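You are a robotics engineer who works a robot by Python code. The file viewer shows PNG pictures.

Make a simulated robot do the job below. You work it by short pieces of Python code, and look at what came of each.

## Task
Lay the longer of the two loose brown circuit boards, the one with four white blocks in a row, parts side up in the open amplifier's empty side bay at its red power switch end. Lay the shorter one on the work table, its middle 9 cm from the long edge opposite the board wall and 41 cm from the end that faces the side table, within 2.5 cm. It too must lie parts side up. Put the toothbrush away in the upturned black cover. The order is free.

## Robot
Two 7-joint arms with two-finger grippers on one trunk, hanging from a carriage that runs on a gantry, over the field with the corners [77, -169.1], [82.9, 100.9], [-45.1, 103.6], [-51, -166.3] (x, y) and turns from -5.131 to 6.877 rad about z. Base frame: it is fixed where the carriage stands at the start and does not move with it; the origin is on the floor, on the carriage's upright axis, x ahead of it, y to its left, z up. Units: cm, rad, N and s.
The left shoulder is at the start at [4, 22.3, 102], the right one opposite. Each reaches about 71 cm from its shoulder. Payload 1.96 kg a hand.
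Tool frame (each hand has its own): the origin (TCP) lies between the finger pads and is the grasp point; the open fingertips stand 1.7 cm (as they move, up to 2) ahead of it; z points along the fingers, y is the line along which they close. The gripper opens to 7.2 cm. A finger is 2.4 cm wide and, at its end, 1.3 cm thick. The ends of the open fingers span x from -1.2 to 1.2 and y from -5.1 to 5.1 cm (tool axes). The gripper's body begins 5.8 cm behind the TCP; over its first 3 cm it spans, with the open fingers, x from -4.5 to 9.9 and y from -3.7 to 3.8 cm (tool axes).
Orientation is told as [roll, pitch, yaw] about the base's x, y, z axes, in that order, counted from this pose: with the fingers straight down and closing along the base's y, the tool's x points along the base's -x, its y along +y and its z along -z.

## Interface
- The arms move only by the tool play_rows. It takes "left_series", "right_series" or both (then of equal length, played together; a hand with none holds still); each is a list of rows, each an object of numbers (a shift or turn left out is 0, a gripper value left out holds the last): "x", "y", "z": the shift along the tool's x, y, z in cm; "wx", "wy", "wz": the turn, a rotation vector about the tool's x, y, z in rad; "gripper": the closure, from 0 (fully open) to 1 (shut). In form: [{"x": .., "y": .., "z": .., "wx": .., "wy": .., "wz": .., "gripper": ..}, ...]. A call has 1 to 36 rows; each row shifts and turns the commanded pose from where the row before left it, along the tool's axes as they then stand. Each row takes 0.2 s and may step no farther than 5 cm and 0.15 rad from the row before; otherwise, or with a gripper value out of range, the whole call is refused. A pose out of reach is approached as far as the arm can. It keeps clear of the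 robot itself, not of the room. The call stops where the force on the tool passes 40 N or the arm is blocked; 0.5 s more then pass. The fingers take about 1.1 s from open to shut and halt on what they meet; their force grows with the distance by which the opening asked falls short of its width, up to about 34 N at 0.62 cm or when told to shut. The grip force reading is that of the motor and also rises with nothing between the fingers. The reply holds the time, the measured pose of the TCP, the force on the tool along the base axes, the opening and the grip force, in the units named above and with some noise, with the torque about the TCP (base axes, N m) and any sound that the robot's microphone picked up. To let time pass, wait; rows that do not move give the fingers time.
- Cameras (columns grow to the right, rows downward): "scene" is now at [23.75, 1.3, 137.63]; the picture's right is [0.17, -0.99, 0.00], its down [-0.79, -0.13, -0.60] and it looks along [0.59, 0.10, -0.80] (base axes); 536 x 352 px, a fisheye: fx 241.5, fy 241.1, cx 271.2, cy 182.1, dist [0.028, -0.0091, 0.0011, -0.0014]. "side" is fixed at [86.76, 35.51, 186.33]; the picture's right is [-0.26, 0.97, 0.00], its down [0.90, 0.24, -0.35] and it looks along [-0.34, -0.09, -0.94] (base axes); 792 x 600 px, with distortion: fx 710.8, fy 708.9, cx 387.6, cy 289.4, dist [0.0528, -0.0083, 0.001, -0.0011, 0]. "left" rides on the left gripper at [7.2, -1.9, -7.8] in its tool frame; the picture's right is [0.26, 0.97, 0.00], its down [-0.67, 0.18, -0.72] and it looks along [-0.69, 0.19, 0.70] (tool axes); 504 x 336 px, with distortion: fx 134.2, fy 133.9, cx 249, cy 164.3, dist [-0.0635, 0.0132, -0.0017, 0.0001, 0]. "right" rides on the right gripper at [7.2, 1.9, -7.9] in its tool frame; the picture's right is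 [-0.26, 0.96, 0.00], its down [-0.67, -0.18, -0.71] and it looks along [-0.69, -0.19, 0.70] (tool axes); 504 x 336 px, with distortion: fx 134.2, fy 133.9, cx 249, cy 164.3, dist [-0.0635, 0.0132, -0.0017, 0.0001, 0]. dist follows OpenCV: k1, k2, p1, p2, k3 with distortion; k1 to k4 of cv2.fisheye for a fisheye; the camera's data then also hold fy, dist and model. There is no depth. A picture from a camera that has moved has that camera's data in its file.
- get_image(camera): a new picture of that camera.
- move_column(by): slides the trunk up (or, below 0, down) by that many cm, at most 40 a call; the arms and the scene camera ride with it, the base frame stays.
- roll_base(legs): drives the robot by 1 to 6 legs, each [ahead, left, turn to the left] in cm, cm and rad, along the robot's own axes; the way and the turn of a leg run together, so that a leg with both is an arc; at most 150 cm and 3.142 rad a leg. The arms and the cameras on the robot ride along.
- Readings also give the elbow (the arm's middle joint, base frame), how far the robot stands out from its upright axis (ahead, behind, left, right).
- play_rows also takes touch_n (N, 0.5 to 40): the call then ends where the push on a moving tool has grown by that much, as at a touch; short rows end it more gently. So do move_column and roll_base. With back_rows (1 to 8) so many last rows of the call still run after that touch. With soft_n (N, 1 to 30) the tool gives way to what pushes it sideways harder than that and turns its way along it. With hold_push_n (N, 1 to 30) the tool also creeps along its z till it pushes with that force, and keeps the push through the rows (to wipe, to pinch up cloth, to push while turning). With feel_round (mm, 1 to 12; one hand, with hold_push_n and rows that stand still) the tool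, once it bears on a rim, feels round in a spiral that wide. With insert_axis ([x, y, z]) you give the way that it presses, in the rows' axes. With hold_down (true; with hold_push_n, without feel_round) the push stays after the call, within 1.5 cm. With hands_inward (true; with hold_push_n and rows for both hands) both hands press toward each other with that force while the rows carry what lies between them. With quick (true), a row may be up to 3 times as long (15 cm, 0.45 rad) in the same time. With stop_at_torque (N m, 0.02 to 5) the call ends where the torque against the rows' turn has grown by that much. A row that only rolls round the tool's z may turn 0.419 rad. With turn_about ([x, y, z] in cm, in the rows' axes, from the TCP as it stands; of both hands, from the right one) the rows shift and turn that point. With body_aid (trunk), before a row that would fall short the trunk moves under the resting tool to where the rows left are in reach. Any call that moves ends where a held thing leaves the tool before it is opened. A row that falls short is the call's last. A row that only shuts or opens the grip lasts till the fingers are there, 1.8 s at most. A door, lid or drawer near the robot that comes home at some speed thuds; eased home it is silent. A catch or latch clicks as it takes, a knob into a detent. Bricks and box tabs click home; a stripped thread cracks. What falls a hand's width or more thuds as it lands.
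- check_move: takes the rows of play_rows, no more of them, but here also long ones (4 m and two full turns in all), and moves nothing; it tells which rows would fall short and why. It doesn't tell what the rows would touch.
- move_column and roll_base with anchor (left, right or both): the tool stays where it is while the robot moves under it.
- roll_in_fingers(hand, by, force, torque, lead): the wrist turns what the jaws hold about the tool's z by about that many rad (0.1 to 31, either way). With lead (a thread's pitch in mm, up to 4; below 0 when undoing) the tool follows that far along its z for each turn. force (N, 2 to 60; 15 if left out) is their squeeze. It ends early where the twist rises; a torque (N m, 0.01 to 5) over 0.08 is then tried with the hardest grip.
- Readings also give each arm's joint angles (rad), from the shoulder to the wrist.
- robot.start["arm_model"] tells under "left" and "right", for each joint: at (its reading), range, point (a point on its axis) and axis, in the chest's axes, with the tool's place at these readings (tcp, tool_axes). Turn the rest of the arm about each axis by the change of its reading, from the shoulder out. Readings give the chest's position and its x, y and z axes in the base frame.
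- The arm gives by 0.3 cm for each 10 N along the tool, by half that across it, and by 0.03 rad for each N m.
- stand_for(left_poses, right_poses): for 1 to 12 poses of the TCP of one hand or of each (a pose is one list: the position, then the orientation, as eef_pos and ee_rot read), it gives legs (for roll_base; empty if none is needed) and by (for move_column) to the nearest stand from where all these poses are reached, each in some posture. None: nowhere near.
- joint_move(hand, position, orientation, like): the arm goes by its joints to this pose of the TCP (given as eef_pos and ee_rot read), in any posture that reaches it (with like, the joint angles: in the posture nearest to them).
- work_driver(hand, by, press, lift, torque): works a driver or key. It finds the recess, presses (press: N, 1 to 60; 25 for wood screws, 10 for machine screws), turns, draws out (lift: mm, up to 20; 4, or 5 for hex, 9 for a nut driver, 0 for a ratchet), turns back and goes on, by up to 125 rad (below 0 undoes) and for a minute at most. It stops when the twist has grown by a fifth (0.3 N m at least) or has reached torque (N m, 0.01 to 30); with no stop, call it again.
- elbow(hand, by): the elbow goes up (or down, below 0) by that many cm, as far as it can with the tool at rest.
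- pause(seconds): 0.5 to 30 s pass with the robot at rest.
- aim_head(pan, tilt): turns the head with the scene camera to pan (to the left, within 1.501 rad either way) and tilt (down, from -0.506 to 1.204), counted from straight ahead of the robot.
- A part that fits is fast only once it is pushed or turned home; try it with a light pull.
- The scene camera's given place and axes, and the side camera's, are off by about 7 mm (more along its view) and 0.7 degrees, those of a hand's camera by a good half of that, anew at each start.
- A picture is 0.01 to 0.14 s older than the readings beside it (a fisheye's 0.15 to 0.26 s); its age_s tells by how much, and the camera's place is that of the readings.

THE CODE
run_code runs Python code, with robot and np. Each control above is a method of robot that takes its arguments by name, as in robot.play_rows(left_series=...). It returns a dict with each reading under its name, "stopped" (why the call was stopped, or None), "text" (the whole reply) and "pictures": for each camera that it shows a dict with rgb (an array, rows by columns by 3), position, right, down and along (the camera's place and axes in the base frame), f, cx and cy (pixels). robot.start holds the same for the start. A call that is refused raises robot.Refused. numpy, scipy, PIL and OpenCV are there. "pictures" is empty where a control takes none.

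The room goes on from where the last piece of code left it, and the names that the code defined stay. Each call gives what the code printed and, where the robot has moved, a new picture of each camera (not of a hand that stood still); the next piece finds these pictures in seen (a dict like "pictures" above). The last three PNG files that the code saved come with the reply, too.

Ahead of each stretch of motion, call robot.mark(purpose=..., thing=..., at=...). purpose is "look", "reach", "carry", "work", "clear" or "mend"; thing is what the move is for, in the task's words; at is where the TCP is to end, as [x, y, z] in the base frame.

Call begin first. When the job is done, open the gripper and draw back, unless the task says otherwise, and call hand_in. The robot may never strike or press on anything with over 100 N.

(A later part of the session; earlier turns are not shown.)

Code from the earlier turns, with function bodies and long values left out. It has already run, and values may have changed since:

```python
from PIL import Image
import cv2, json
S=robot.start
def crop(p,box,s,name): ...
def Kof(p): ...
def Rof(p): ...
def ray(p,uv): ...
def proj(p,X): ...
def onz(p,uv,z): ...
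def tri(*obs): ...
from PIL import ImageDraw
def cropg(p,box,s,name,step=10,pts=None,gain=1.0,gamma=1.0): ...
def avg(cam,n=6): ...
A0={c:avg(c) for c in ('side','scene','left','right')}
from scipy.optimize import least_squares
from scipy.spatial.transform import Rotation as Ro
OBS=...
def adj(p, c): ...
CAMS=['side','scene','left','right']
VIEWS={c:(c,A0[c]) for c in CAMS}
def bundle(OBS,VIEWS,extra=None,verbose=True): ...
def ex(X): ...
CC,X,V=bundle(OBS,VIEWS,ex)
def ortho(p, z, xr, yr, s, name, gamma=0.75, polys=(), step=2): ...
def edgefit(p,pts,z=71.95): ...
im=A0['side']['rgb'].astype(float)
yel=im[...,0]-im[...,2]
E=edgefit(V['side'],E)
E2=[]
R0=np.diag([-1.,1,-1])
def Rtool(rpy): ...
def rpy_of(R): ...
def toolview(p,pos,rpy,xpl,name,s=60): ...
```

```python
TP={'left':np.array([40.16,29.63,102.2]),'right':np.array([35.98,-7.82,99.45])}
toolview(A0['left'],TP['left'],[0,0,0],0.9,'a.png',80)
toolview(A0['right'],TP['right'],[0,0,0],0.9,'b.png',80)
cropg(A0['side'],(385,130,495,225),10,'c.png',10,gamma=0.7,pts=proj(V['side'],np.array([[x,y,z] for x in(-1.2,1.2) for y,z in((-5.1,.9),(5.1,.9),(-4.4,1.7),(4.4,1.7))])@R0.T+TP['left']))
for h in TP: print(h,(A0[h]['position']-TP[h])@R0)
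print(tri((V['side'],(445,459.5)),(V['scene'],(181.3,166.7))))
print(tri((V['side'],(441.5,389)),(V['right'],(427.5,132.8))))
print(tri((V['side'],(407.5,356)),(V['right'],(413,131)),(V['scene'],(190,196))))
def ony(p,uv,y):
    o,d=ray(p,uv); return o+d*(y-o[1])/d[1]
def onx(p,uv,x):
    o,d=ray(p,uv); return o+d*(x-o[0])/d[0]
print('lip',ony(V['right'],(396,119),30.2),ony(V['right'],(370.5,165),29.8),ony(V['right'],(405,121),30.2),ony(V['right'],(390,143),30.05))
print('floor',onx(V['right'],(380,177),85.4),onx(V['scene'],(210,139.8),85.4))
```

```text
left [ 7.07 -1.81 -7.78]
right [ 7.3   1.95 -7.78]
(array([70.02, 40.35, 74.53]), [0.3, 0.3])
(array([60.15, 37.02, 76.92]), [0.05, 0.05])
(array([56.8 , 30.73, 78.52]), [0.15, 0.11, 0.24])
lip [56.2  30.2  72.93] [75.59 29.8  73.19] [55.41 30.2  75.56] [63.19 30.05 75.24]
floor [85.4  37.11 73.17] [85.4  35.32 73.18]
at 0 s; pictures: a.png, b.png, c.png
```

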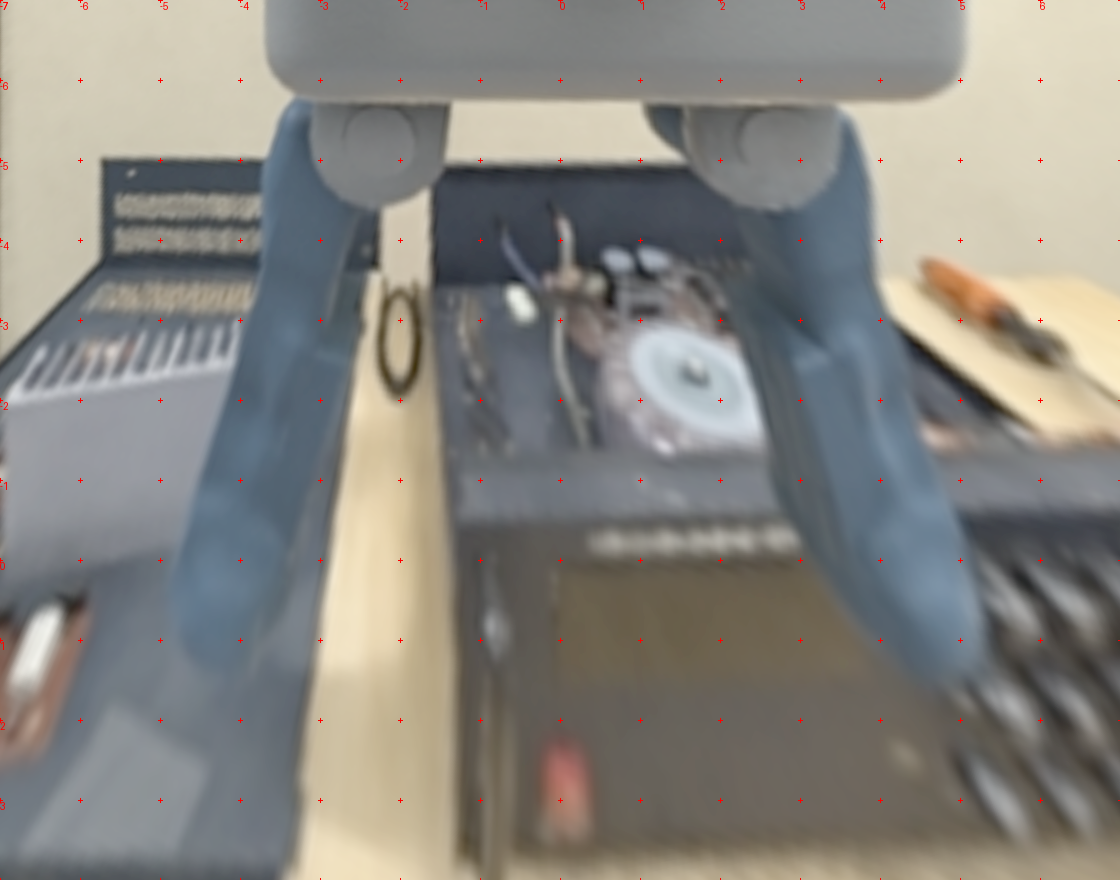

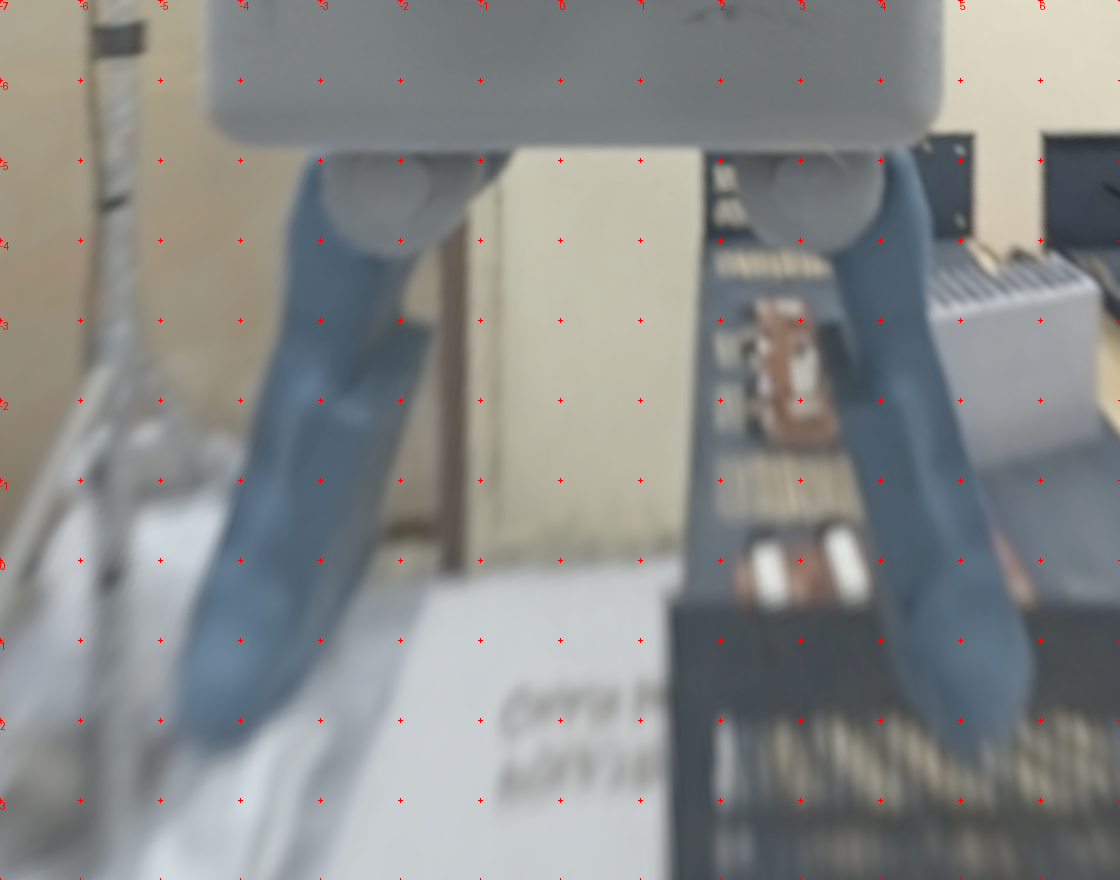

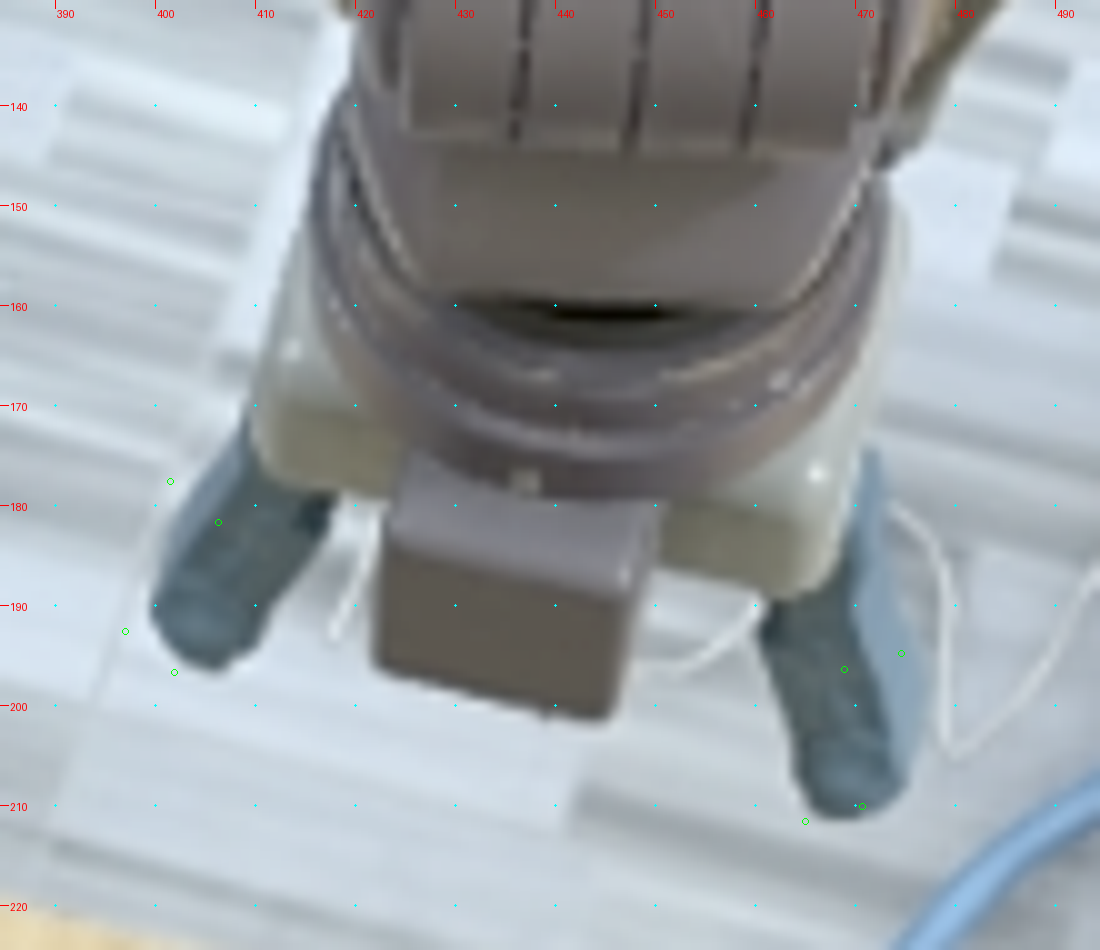

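```python
HF={'left':dict(piv=[(-2.25,-5.21),(2.74,-5.24)],apex=[(-4.22,1.38),(4.85,1.57)],out=[(-4.87,.5),(5.33,.8)],body=[(-3.68,-5.75),(5.1,-5.75)]),
    'right':dict(piv=[(-2.11,-4.7),(3.19,-4.72)],apex=[(-4.31,2.41),(5.15,2.46)],out=[(-4.78,1.7),(5.9,1.35)],body=[(-4.42,-5.17),(4.79,-5.13)])}
HU={h:{k:[proj(A0[h],R0@np.array([.9,y,z])+TP[h])[0] for y,z in v] for k,v in HF[h].items()} for h in HF}
F0=np.array([[1.2,2.5,-5.1],[1.0,4.55,1.6],[.9,5.1,1.],[2,3.7,-5.8]]); FS=np.array([[.4,.4,.5],[.2,.3,.15],[.25,.05,.3],[.5,.1,.15]]); FN=['piv','apex','out','body']
def bundle2(OBS,VIEWS,extra=None,verbose=True):
    names=list(OBS); X0=np.array([tri(*[(VIEWS[v][1],uv) for v,uv in OBS[n].items()])[0] for n in names])
    def res(x):
        C={c:x[6*i:6*i+6] for i,c in enumerate(CAMS)}; F=x[24:36].reshape(4,3); X=x[36:].reshape(-1,3); r=[]
        V={v:adj(p,C[c]) for v,(c,p) in VIEWS.items()}
        for v in V:
            idx=[i for i,n in enumerate(names) if v in OBS[n]]
            if idx: r+=list(((proj(V[v],X[idx])-np.array([OBS[names[i]][v] for i in idx]))/0.6).ravel())
        for h in HU:
            for j,k in enumerate(FN):
                for s,uv in zip((-1,1),HU[h][k]): r+=list((proj(V[h],R0@(F[j]*[1,s,1])+TP[h])[0]-uv)/(1.5 if k!='out' else np.array([1,3])))
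        for h,pt,uv in (('left',(-1.05,-5.05,.9),(399.5,190.5)),('left',(-1.05,5.05,.9),(475,208.3)),('right',(1.05,5.05,.9),(227.4,122.5))):
            r+=list((proj(V['side'],R0@np.array(pt)+TP[h])[0]-uv)/1.3)
        r+=list(((F-F0)/FS).ravel())
        for c in CAMS:
            k=1 if c in('side','scene') else .55
            r+=list(C[c][:3]/(np.array([.45,.45,.7])*k))+list(C[c][3:]/(0.008*k))
        if extra: r+=extra(dict(zip(names,X)))
        return np.array(r)
    s=least_squares(res,np.r_[np.zeros(24),F0.ravel(),X0.ravel()],loss='soft_l1',f_scale=1.5)
    C={c:s.x[6*i:6*i+6] for i,c in enumerate(CAMS)}; X=dict(zip(names,s.x[36:].reshape(-1,3)))
    V={v:adj(p,C[c]) for v,(c,p) in VIEWS.items()}
    if verbose:
        print(s.x[24:36].reshape(4,3),s.cost)
        for c in CAMS: print(c,C[c][:3],np.degrees(C[c][3:]))
        for n in names: print(n,X[n],{v:round(float(np.linalg.norm(proj(V[v],X[n])[0]-uv)),1) for v,uv in OBS[n].items()})
    return C,X,V
CC,X,V=bundle2(OBS,VIEWS,ex)
```

```text
[[ 0.97  2.52 -4.98]
 [ 1.07  4.43  1.59]
 [ 0.89  5.12  0.93]
 [ 2.07  3.61 -5.86]] 35.05956123334526
side [-0.22 -0.03  0.25] [ 0.44 -0.12  0.27]
scene [-0.02  0.43  1.47] [-0.66  0.41 -0.11]
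left [-0.21 -0.29  0.07] [-0.17  0.05  0.25]
right [-0.48  0.33  0.17] [-0.16 -0.16 -0.08]
tcorner [31.05 -3.25 71.77] {'side': 0.2, 'scene': 0.5, 'right': 0.3}
bit [40.48 25.6  71.87] {'side': 0.2, 'scene': 0.2, 'left': 0.1, 'right': 0.2}
cov_nb+ [46.35 23.81 71.89] {'side': 0.4, 'scene': 0.5, 'left': 0.7, 'right': 0.4}
cov_nt+ [46.37 23.93 84.62] {'side': 0.2, 'scene': 0.2, 'left': 1.1}
cov_nt- [46.37 -8.37 84.69] {'side': 0.4, 'scene': 0.2, 'right': 0.5}
cov_nb- [46.54 -7.97 71.76] {'scene': 1.8, 'right': 1.3}
cov_ft- [89.13 -8.28 84.68] {'side': 0.2, 'scene': 0.3, 'left': 0.4}
cov_ft+ [89.02 23.87 84.67] {'scene': 0.2, 'right': 0.2}
hs_nt- [61.82  3.73 82.6 ] {'side': 0.4, 'scene': 0.3, 'left': 0.6}
hs_nt+ [65.53 20.71 82.52] {'side': 0.2, 'scene': 0.5, 'right': 0.6}
tb_j [37.07 18.25 72.4 ] {'side': 0.5, 'scene': 0.2, 'left': 0.2, 'right': 0.2}
tb_e [37.87 27.01 72.19] {'side': 0.3, 'scene': 0.3, 'left': 0.3, 'right': 0.1}
bolt [67.46 47.16 79.76] {'side': 0.5, 'scene': 0.3, 'left': 0.9, 'right': 0.6}
conn [75.5  36.63 78.33] {'side': 0.0, 'scene': 0.3, 'left': 0.4, 'right': 0.2}
speck [41.45 42.3  71.81] {'side': 0.3, 'scene': 0.3, 'left': 0.3}
b1 [56.03 -3.58 74.01] {'side': 0.0, 'scene': 0.0}
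b2 [56.78  0.55 74.07] {'side': 0.1, 'scene': 0.1}
b3 [57.53  4.66 74.06] {'side': 0.1, 'scene': 0.1}
b4 [58.2   8.45 74.03] {'side': 0.0, 'scene': 0.0}
c1 [53.07 -4.74 72.38] {'side': 0.1, 'scene': 0.3, 'left': 0.2}
c2 [55.66 10.6  72.37] {'side': 0.0, 'scene': 0.4, 'left': 0.3}
c3 [60.38  9.89 72.45] {'side': 0.1, 'left': 0.1}
c4 [57.61 -5.48 72.62] {'side': 0.1, 'scene': 0.1}
s1 [64.85 -2.87 72.28] {'side': 0.1, 'scene': 0.2}
s2 [64.64  1.75 72.13] {'side': 0.3, 'scene': 0.8}
s3 [78.29  2.21 72.38] {'side': 0.1, 'scene': 0.2}
amp_rt [84.2  28.94 86.25] {'side': 0.8, 'scene': 0.9, 'right': 1.2}
amp_ft [52.72 29.29 86.64] {'side': 0.3, 'left': 0.4, 'scene': 0.7}
at 0 s; pictures: none, as the robot has not moved
```

```python
print([ (z,proj(V['side'],[9,0,z])[0].round()) for z in (70,80,90,95,100)], onx(V['side'],(393,37),9))
print(robot.stand_for(right_poses=[[56.7,2.6,74,0,0,1.40],[69.5,34.4,75,0,0,0],[71.2,-.3,74,0,0,0],[69.5,33,91,0,0,0],[56.7,2.6,91,0,0,1.4]]))
print(robot.stand_for(right_poses=[[41,37.6,74,0,0,0],[37.3,21,74,0,0,1.48],[56.5,6,74,0,0,1.4]]))
AM=S['arm_model']
def fk(h,q,chest=(0,0,0),axes=np.eye(3)):
    m=AM[h]; T=np.eye(4); pts=[]
    for i in range(7):
        a=np.array(m['axis'][i]); a/=np.linalg.norm(a); p=np.array(m['point'][i]); pts.append((T@np.r_[p,1])[:3])
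        R=Ro.from_rotvec(a*(q[i]-m['at'][i])).as_matrix(); M=np.eye(4); M[:3,:3]=R; M[:3,3]=p-R@p; T=T@M
    A=np.array(axes).T
    return A@(T@np.r_[m['tcp'],1])[:3]+chest, A@T[:3,:3]@np.array(m['tool_axes']).T, np.array(pts)@A.T+chest
from scipy.spatial.transform import Slerp
from scipy.ndimage import gaussian_filter1d
def plan(p0,Ra,wps,v=3.5,w=0.13,rnd=2.0,acc=3,g0=None):
    # wps: (pos, yaw or R, [gripper]); rounded corners, eased start and end
    P=[np.array(p0,float)];Rs=[Ra];G=[g0]
    for q in wps:
        P.append(np.array(q[0],float)); Rs.append(Rtool([0,0,q[1]]) if np.isscalar(q[1]) else q[1]); G.append(q[2] if len(q)>2 else G[-1])
    rv=[Ro.from_matrix(R@Ra.T).as_rotvec() for R in Rs]
    Q=np.c_[np.array(P),np.array(rv),[0 if g is None else g for g in G]]
    def L(Q): return np.r_[0,np.cumsum(np.maximum(np.linalg.norm(np.diff(Q[:,:3],axis=0),axis=1),np.linalg.norm(np.diff(Q[:,3:6],axis=0),axis=1)*v/w)+1e-9)]
    s=L(Q); ss=np.linspace(0,s[-1],600); D=np.stack([np.interp(ss,s,Q[:,k]) for k in range(7)],1)
    if rnd>0 and len(wps)>1:
        sg=rnd/(ss[1]); n=min(599,int(4*sg)+1)
        E=np.r_[2*D[0]-D[n:0:-1],D,2*D[-1]-D[-2:-n-2:-1]]; D=gaussian_filter1d(E,sg,axis=0,mode='nearest')[n:n+600]; D[0]=Q[0]; D[-1]=Q[-1]
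    s=L(D); N=1
    while True:
        sp=np.minimum(1,np.minimum(np.arange(1,N+1),np.arange(N,0,-1))/(acc+.5))
        if sp.sum()*v>=s[-1]: break
        N+=1
    t=np.cumsum(sp)/sp.sum()*s[-1]; O=np.stack([np.interp(t,s,D[:,k]) for k in range(7)],1)
    rows=[];p=P[0];R=Ra
    for o in O:
        R2=Ro.from_rotvec(o[3:6]).as_matrix()@Ra; d=R.T@(o[:3]-p); r=Ro.from_matrix(R.T@R2).as_rotvec()
        row=dict(zip(('x','y','z','wx','wy','wz'),[float(a) for a in np.r_[d,r]]))
        if g0 is not None: row['gripper']=float(np.clip(o[6],0,1))
        rows.append(row); p=o[:3];R=R2
    return rows,O,(p,R)
def show(r,h='right'):
    print('stopped',r['stopped'],'t',r['t']); print({k[len(h)+1:]:r[k] for k in r if k.startswith(h)})
    print({k:r[k] for k in r if not k.startswith(('left','right')) and k not in('text','pictures','stopped','t','chest axes')})
```

```text
[(70, array([318., 100.])), (80, array([312.,  66.])), (90, array([306.,  27.])), (95, array([302.,   5.])), (100, array([299., -19.]))] [ 9.   15.08 92.09]
{'stopped': None, 'text': 'legs: [[30.0, 37.5, 0.0]]\nby: 0.0', 'legs': [[30.0, 37.5, 0.0]], 'by': 0.0, 'pictures': {}}
{'stopped': None, 'text': 'legs: [[15.0, 30.0, 0.0]]\nby: 0.0', 'legs': [[15.0, 30.0, 0.0]], 'by': 0.0, 'pictures': {}}
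at 0 s; pictures: scene, side
```

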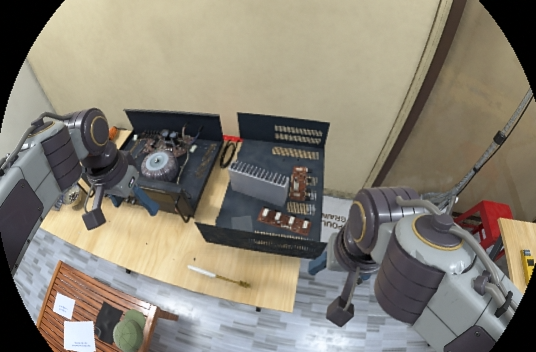

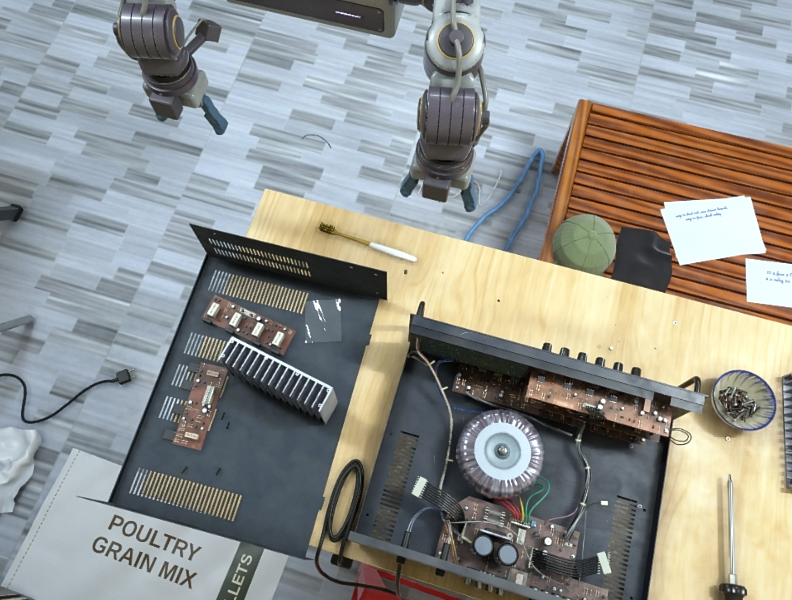

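```python
def ik(h,pos,R,chest,q0):
    rg=np.array(AM[h]['range'])
    def f(q):
        p,Rq,_=fk(h,q,chest); return np.r_[p-pos,30*Ro.from_matrix(Rq@R.T).as_rotvec(),0.3*(q-q0)]
    s=least_squares(f,q0,bounds=(rg[:,0],rg[:,1])); return s.x,np.linalg.norm(s.fun[:6])
q=np.array(AM['right']['at']); ok=True
for ps,yw in (((56.7,2.6,91),1.4),((56.7,2.6,74),1.4),((56.7,2.6,88),1.4),((69.5,33,87),0),((69.5,34.4,75),0),((71.2,-.3,74),0)):
    q,e=ik('right',np.array(ps),Rtool([0,0,yw]),np.array([27,32,102.]),q); print(ps,q,round(e,2)); ok&=e<.2
if ok:
    robot.mark(purpose='reach',thing='longer circuit board',at=[56.7,2.6,74])
    r=robot.roll_base(legs=[[26.8,32.2,0]]); show(r)
    r=robot.aim_head(pan=-0.4,tilt=1.2); show(r)
```

```text
(56.7, 2.6, 91) [ 2.97 -0.03 -0.33  2.28 -0.11 -0.71 -1.65] 0.02
(56.7, 2.6, 74) [ 2.34  0.11 -0.26  2.22 -0.11 -0.12 -1.64] 0.0
(56.7, 2.6, 88) [ 2.87 -0.02 -0.33  2.3  -0.12 -0.59 -1.65] 0.0
(69.5, 33, 87) [ 2.32 -0.29  0.62  1.33  0.46 -0.94  0.25] 0.01
(69.5, 34.4, 75) [ 1.99 -0.4   0.52  1.2   0.43 -0.73  0.27] 0.0
(71.2, -0.3, 74) [ 2.11  0.28 -0.02  1.5   0.15 -0.58 -0.33] 0.01
stopped None t 2.8
{'eef_pos': [63.0, 23.56, 99.51], 'ee_rot': [0.002, -0.001, 0.006], 'ft_force': [-0.4, -0.6, 0.4], 'moment': [-0.03, 0.02, 0.01], 'finger_gap': 7.2, 'grip_force': 0.1, 'joint angles': [2.824, 0.01, 0.614, 1.759, 0.417, -1.089, 0.211], 'elbow': [41.35, 10.12, 126.32]}
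{'trunk travel left (down, up)': [-34.3, 49.7], 'robot x, y, heading': [27.14, 30.83, 0.004], 'stands out': [44.7, 9.4, 34.9, 28.4], 'chest position': [26.86, 30.94, 102.08], 'head pan, tilt': [0.166, 0.932]}
stopped None t 4.2
{'eef_pos': [63.0, 23.57, 99.5], 'ee_rot': [0.0, -0.001, 0.006], 'ft_force': [-0.1, 1.0, -0.4], 'moment': [-0.05, 0.03, 0.0], 'finger_gap': 7.2, 'grip_force': 0.0, 'joint angles': [2.824, 0.01, 0.614, 1.759, 0.417, -1.089, 0.211], 'elbow': [41.35, 10.12, 126.32]}
{'trunk travel left (down, up)': [-34.3, 49.7], 'robot x, y, heading': [27.16, 30.86, 0.004], 'stands out': [44.6, 9.4, 34.8, 28.5], 'chest position': [26.86, 30.95, 102.08], 'head pan, tilt': [-0.4, 1.201]}
at 4 s; pictures: scene, right, left, side
```

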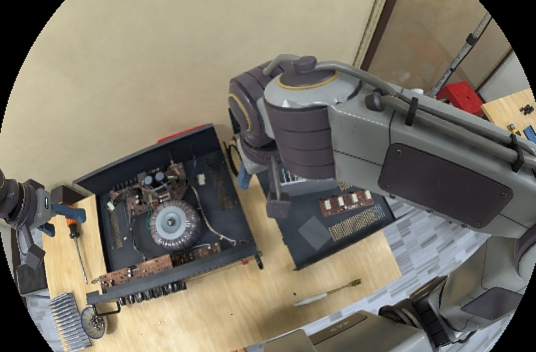

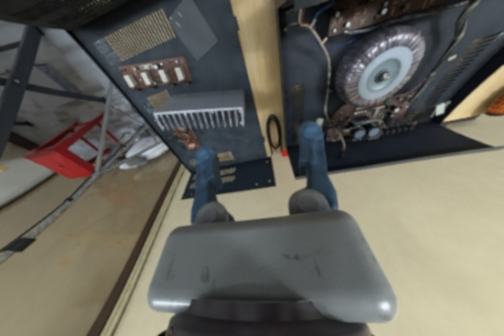

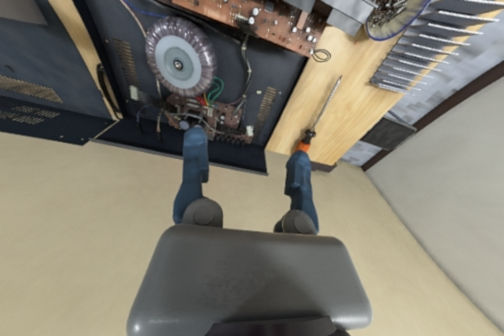

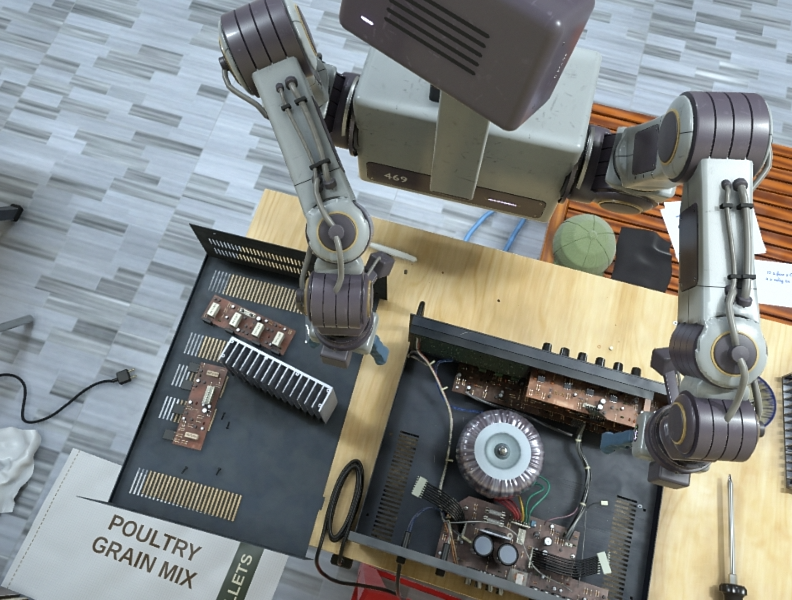

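```python
A1={c:avg(c,4) for c in ('side','scene','left','right')}
V1={c:adj(A1[c],CC[c]) for c in A1}
XX=np.array(list(X.values()))
cropg(V1['right'],(90,0,400,200),4.4,'a.png',10,gamma=0.6,pts=proj(V1['right'],XX))
cropg(V1['scene'],(140,110,420,330),4.8,'b.png',10,gamma=0.6,pts=proj(V1['scene'],XX))
cropg(V1['left'],(60,0,230,160),6,'c.png',10,gamma=0.6,pts=proj(V1['left'],XX))
```

```text
at 4 s; pictures: a.png, b.png, c.png
```

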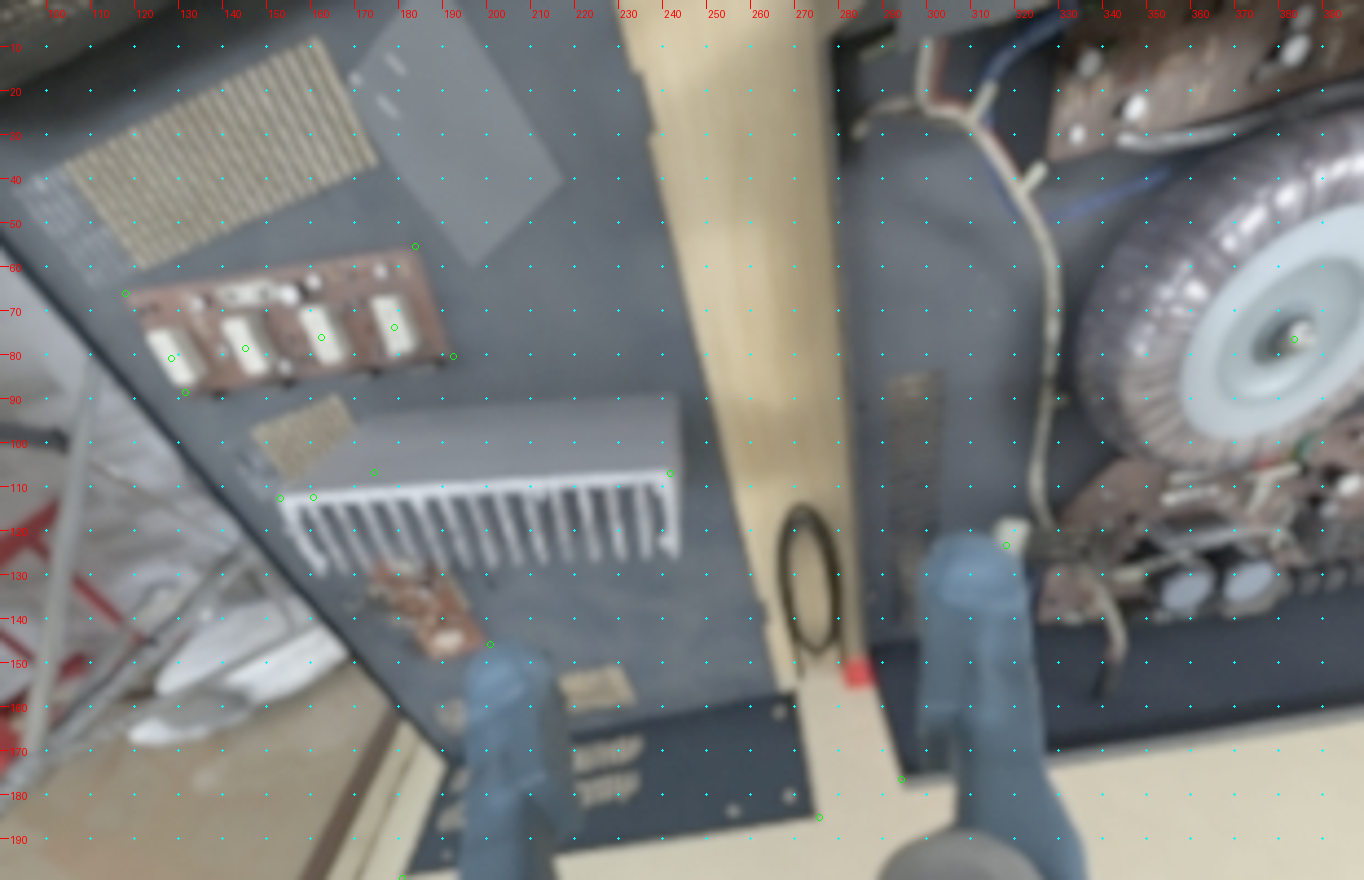

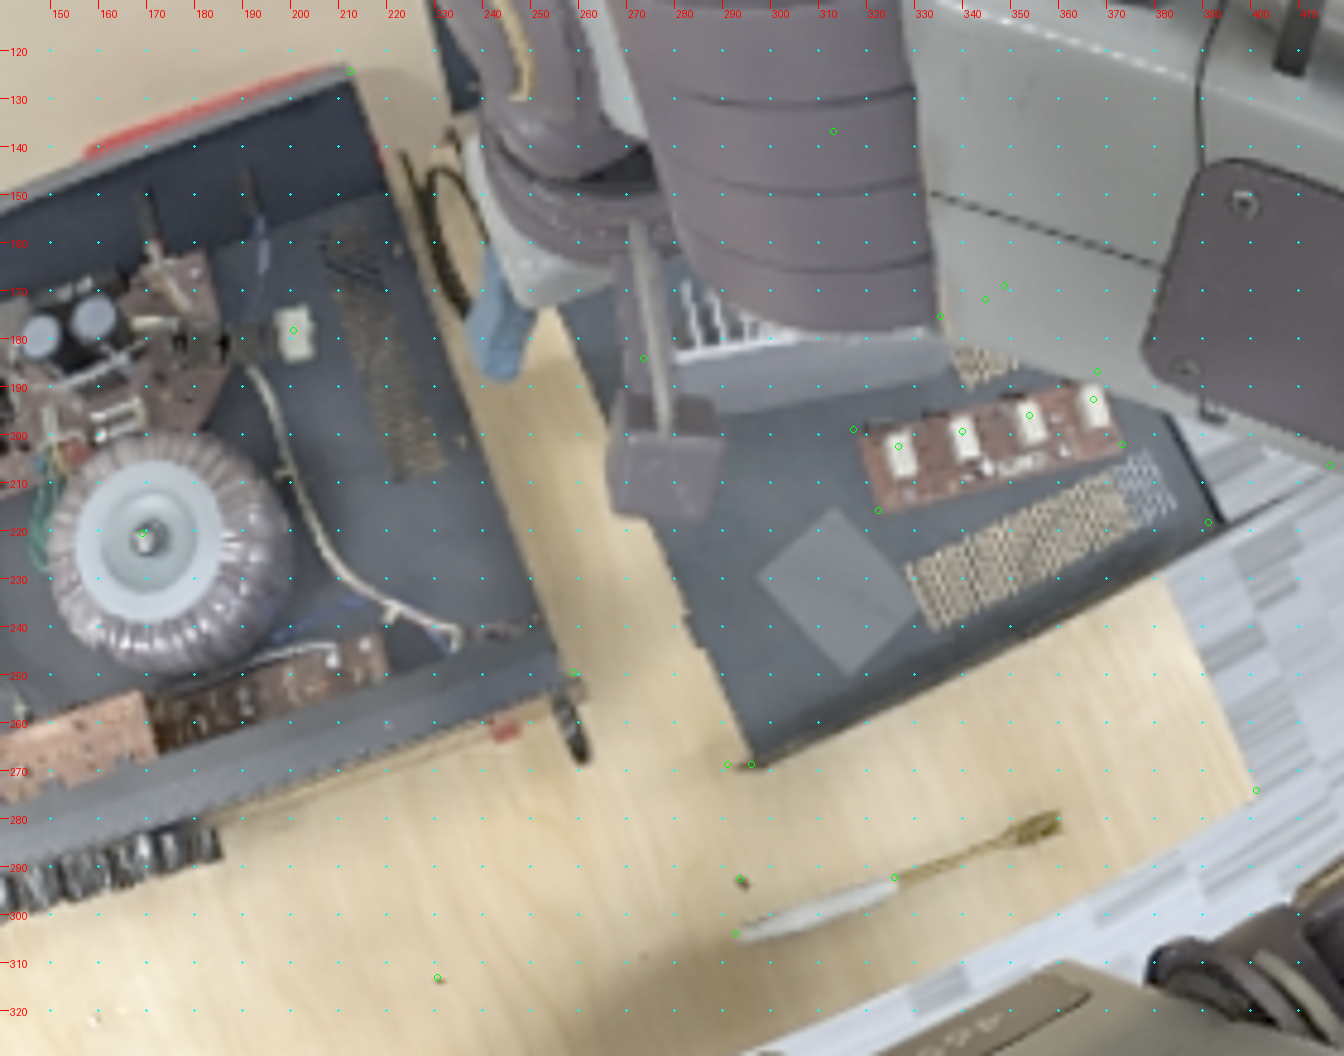

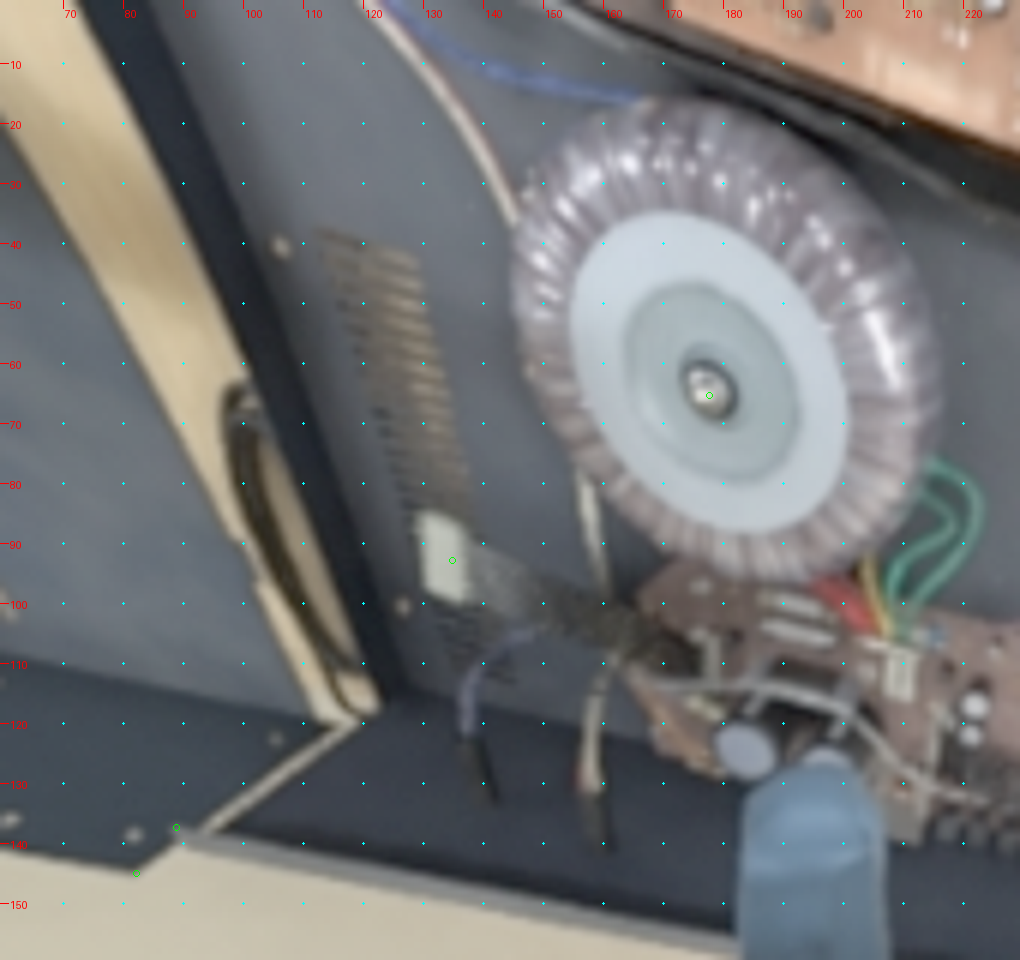

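```python
cur=(np.array(r['right_eef_pos']),Rtool(r['right_ee_rot'])); gcur=0.0
def go(wps,check=True,**kw):
    global cur,gcur,r
    pk={k:kw.pop(k) for k in ('v','w','rnd','acc') if k in kw}; tail=kw.pop('tail',0)
    rows,O,end=plan(cur[0],cur[1],wps,g0=gcur,**pk)
    if all(abs(q['gripper']-gcur)<1e-6 for q in rows):
        for q in rows: q.pop('gripper')
    rows+=[{'x':0.}]*tail
    if check:
        c=robot.check_move(right_series=rows); print(len(rows),c['text'])
        if check=='only': return O
    r=robot.play_rows(right_series=rows,**kw); show(r)
    gcur=float(O[-1,6])
    cur=end if r['stopped'] is None else (np.array(r['right_eef_pos']),Rtool(r['right_ee_rot']))
    return O
W=[((56.68,2.55,89),1.398,0.12),((56.68,2.55,85),1.398,0.12)]
print(go(W,check='only'))
```

```text
15 every row is in reach
[[62.84 23.05 99.24 -0.    0.    0.03  0.  ]
 [62.53 22.01 98.72 -0.    0.    0.1   0.01]
 [62.06 20.46 97.95 -0.    0.    0.21  0.02]
 [61.52 18.64 97.04 -0.    0.    0.33  0.03]
 [60.97 16.83 96.13 -0.    0.    0.45  0.04]
 [60.43 15.01 95.22 -0.    0.    0.57  0.05]
 [59.88 13.19 94.32 -0.    0.    0.69  0.06]
 [59.33 11.38 93.41 -0.    0.    0.81  0.07]
 [58.79  9.56 92.5  -0.    0.    0.93  0.08]
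 [58.24  7.75 91.6  -0.    0.    1.05  0.09]
 [57.7   5.93 90.69 -0.    0.    1.17  0.1 ]
 [57.15  4.12 89.7  -0.    0.    1.29  0.11]
 [56.75  2.78 87.76 -0.    0.    1.38  0.12]
 [56.69  2.58 85.92 -0.    0.    1.39  0.12]
 [56.68  2.55 85.   -0.    0.    1.39  0.12]]
at 4 s; pictures: scene, side
```

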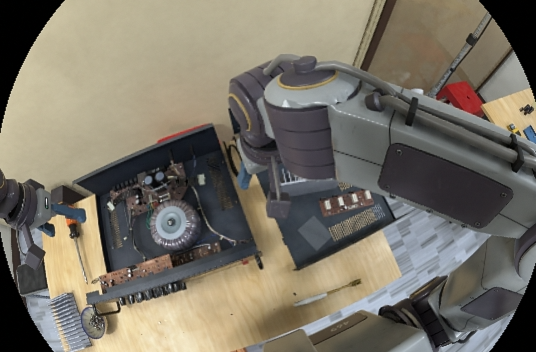

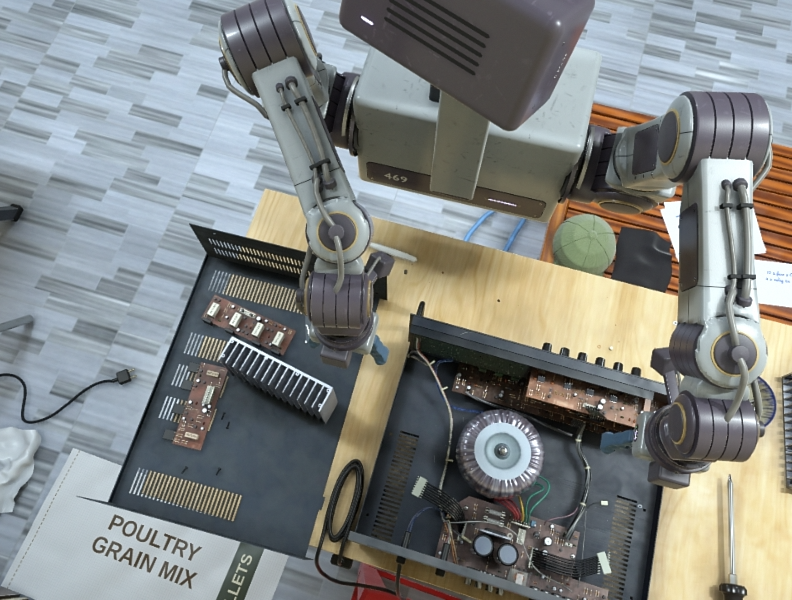

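```python
go(W,check=False)
def look(c='right',n=4): return adj(avg(c,n),CC[c])
H=look()
cropg(H,(130,40,400,260),5,'a.png',10,gamma=0.6,pts=proj(H,XX))
toolview(H,cur[0],rpy_of(cur[1]),0.9,'b.png',60)
```

```text
stopped None t 7.7
{'eef_pos': [56.69, 2.43, 84.84], 'ee_rot': [0.004, -0.002, 1.399], 'ft_force': [-0.1, 0.4, 0.1], 'moment': [0.0, -0.01, 0.0], 'finger_gap': 6.27, 'grip_force': 0.1, 'joint angles': [2.82, 0.412, 0.007, 2.311, 0.436, -0.449, -1.723], 'elbow': [41.06, -1.46, 123.81], "joints allow a turn about the tool's z of": [4.712, -1.222]}
{'trunk travel left (down, up)': [-34.3, 49.7], 'robot x, y, heading': [27.16, 30.86, 0.004], 'stands out': [44.6, 9.4, 34.8, 39.0], 'chest position': [26.86, 30.95, 102.12], 'head pan, tilt': [-0.4, 1.201]}
at 8 s; pictures: scene, right, side, a.png, b.png
```

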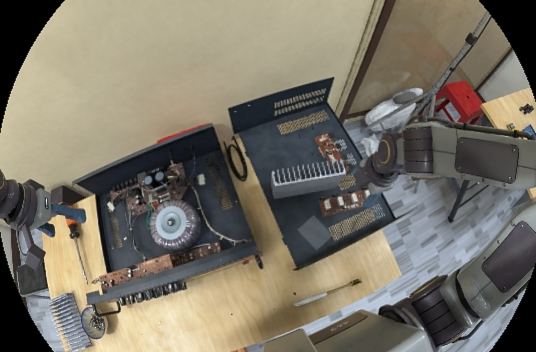

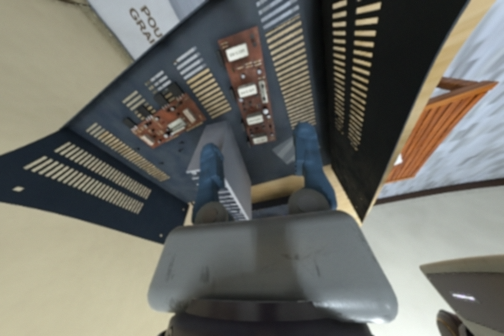

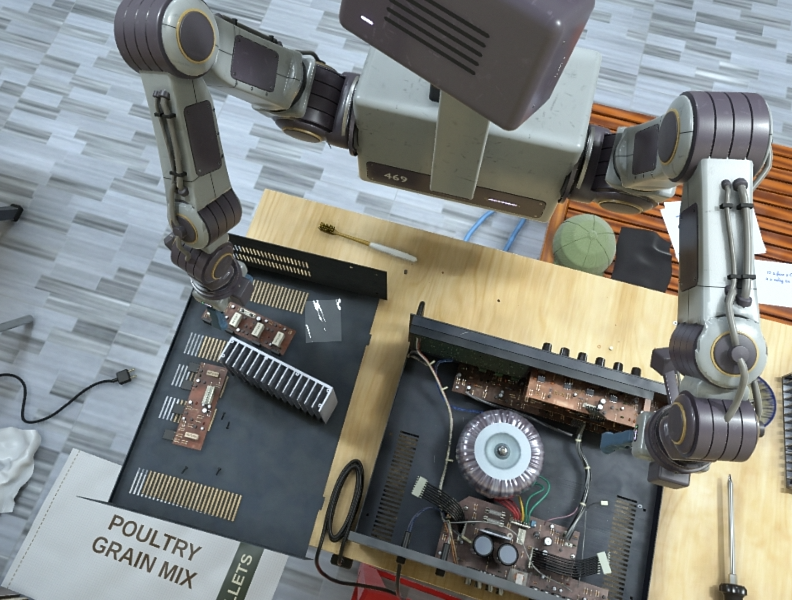

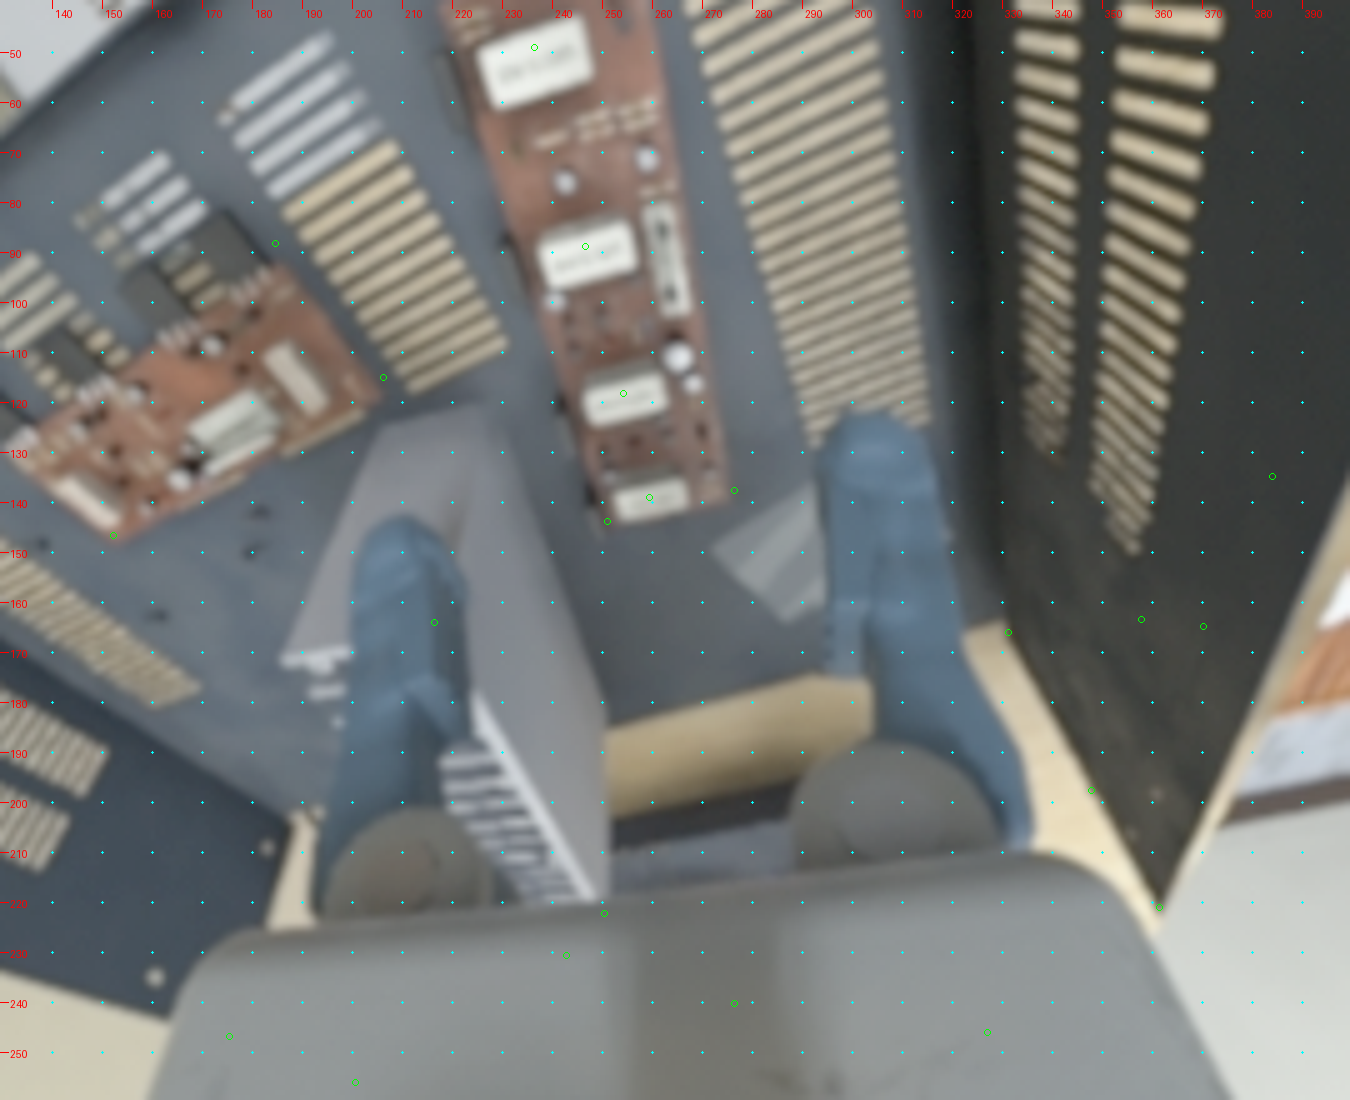

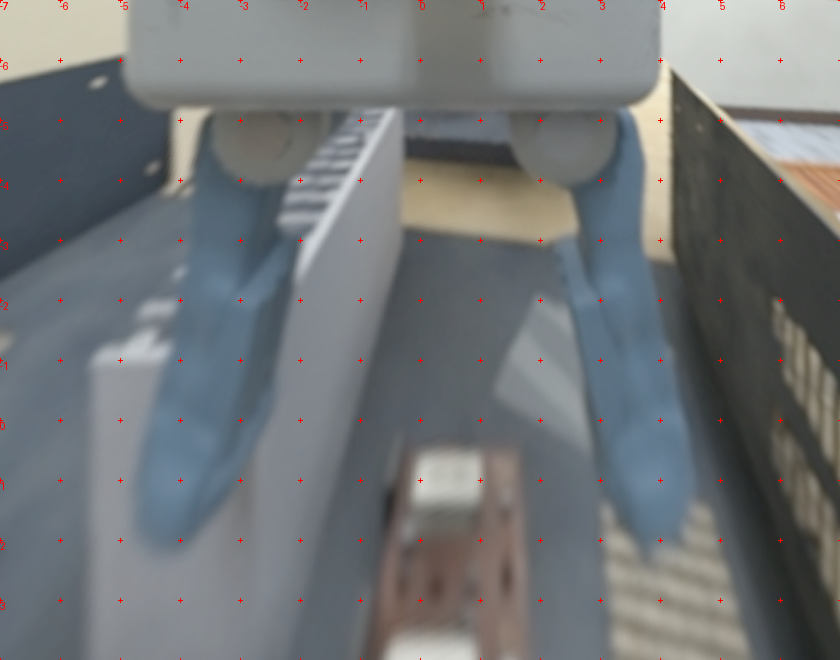

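```python
H2=avg('right',6); Sc2=avg('scene',4); H=adj(H2,CC['right'])
cropg(H,(190,15,300,160),8,'a.png',5,gamma=0.6,pts=proj(H,XX))
cropg(H,(115,65,225,160),11,'b.png',5,gamma=0.6,pts=proj(H,XX))
ortho(H,72.35,(50,82),(-10,14),36,'c.png',gamma=.6,polys=[[X[k] for k in('c1','c2','c3','c4')]],step=1)
```

```text
at 8 s; pictures: a.png, b.png, c.png
```

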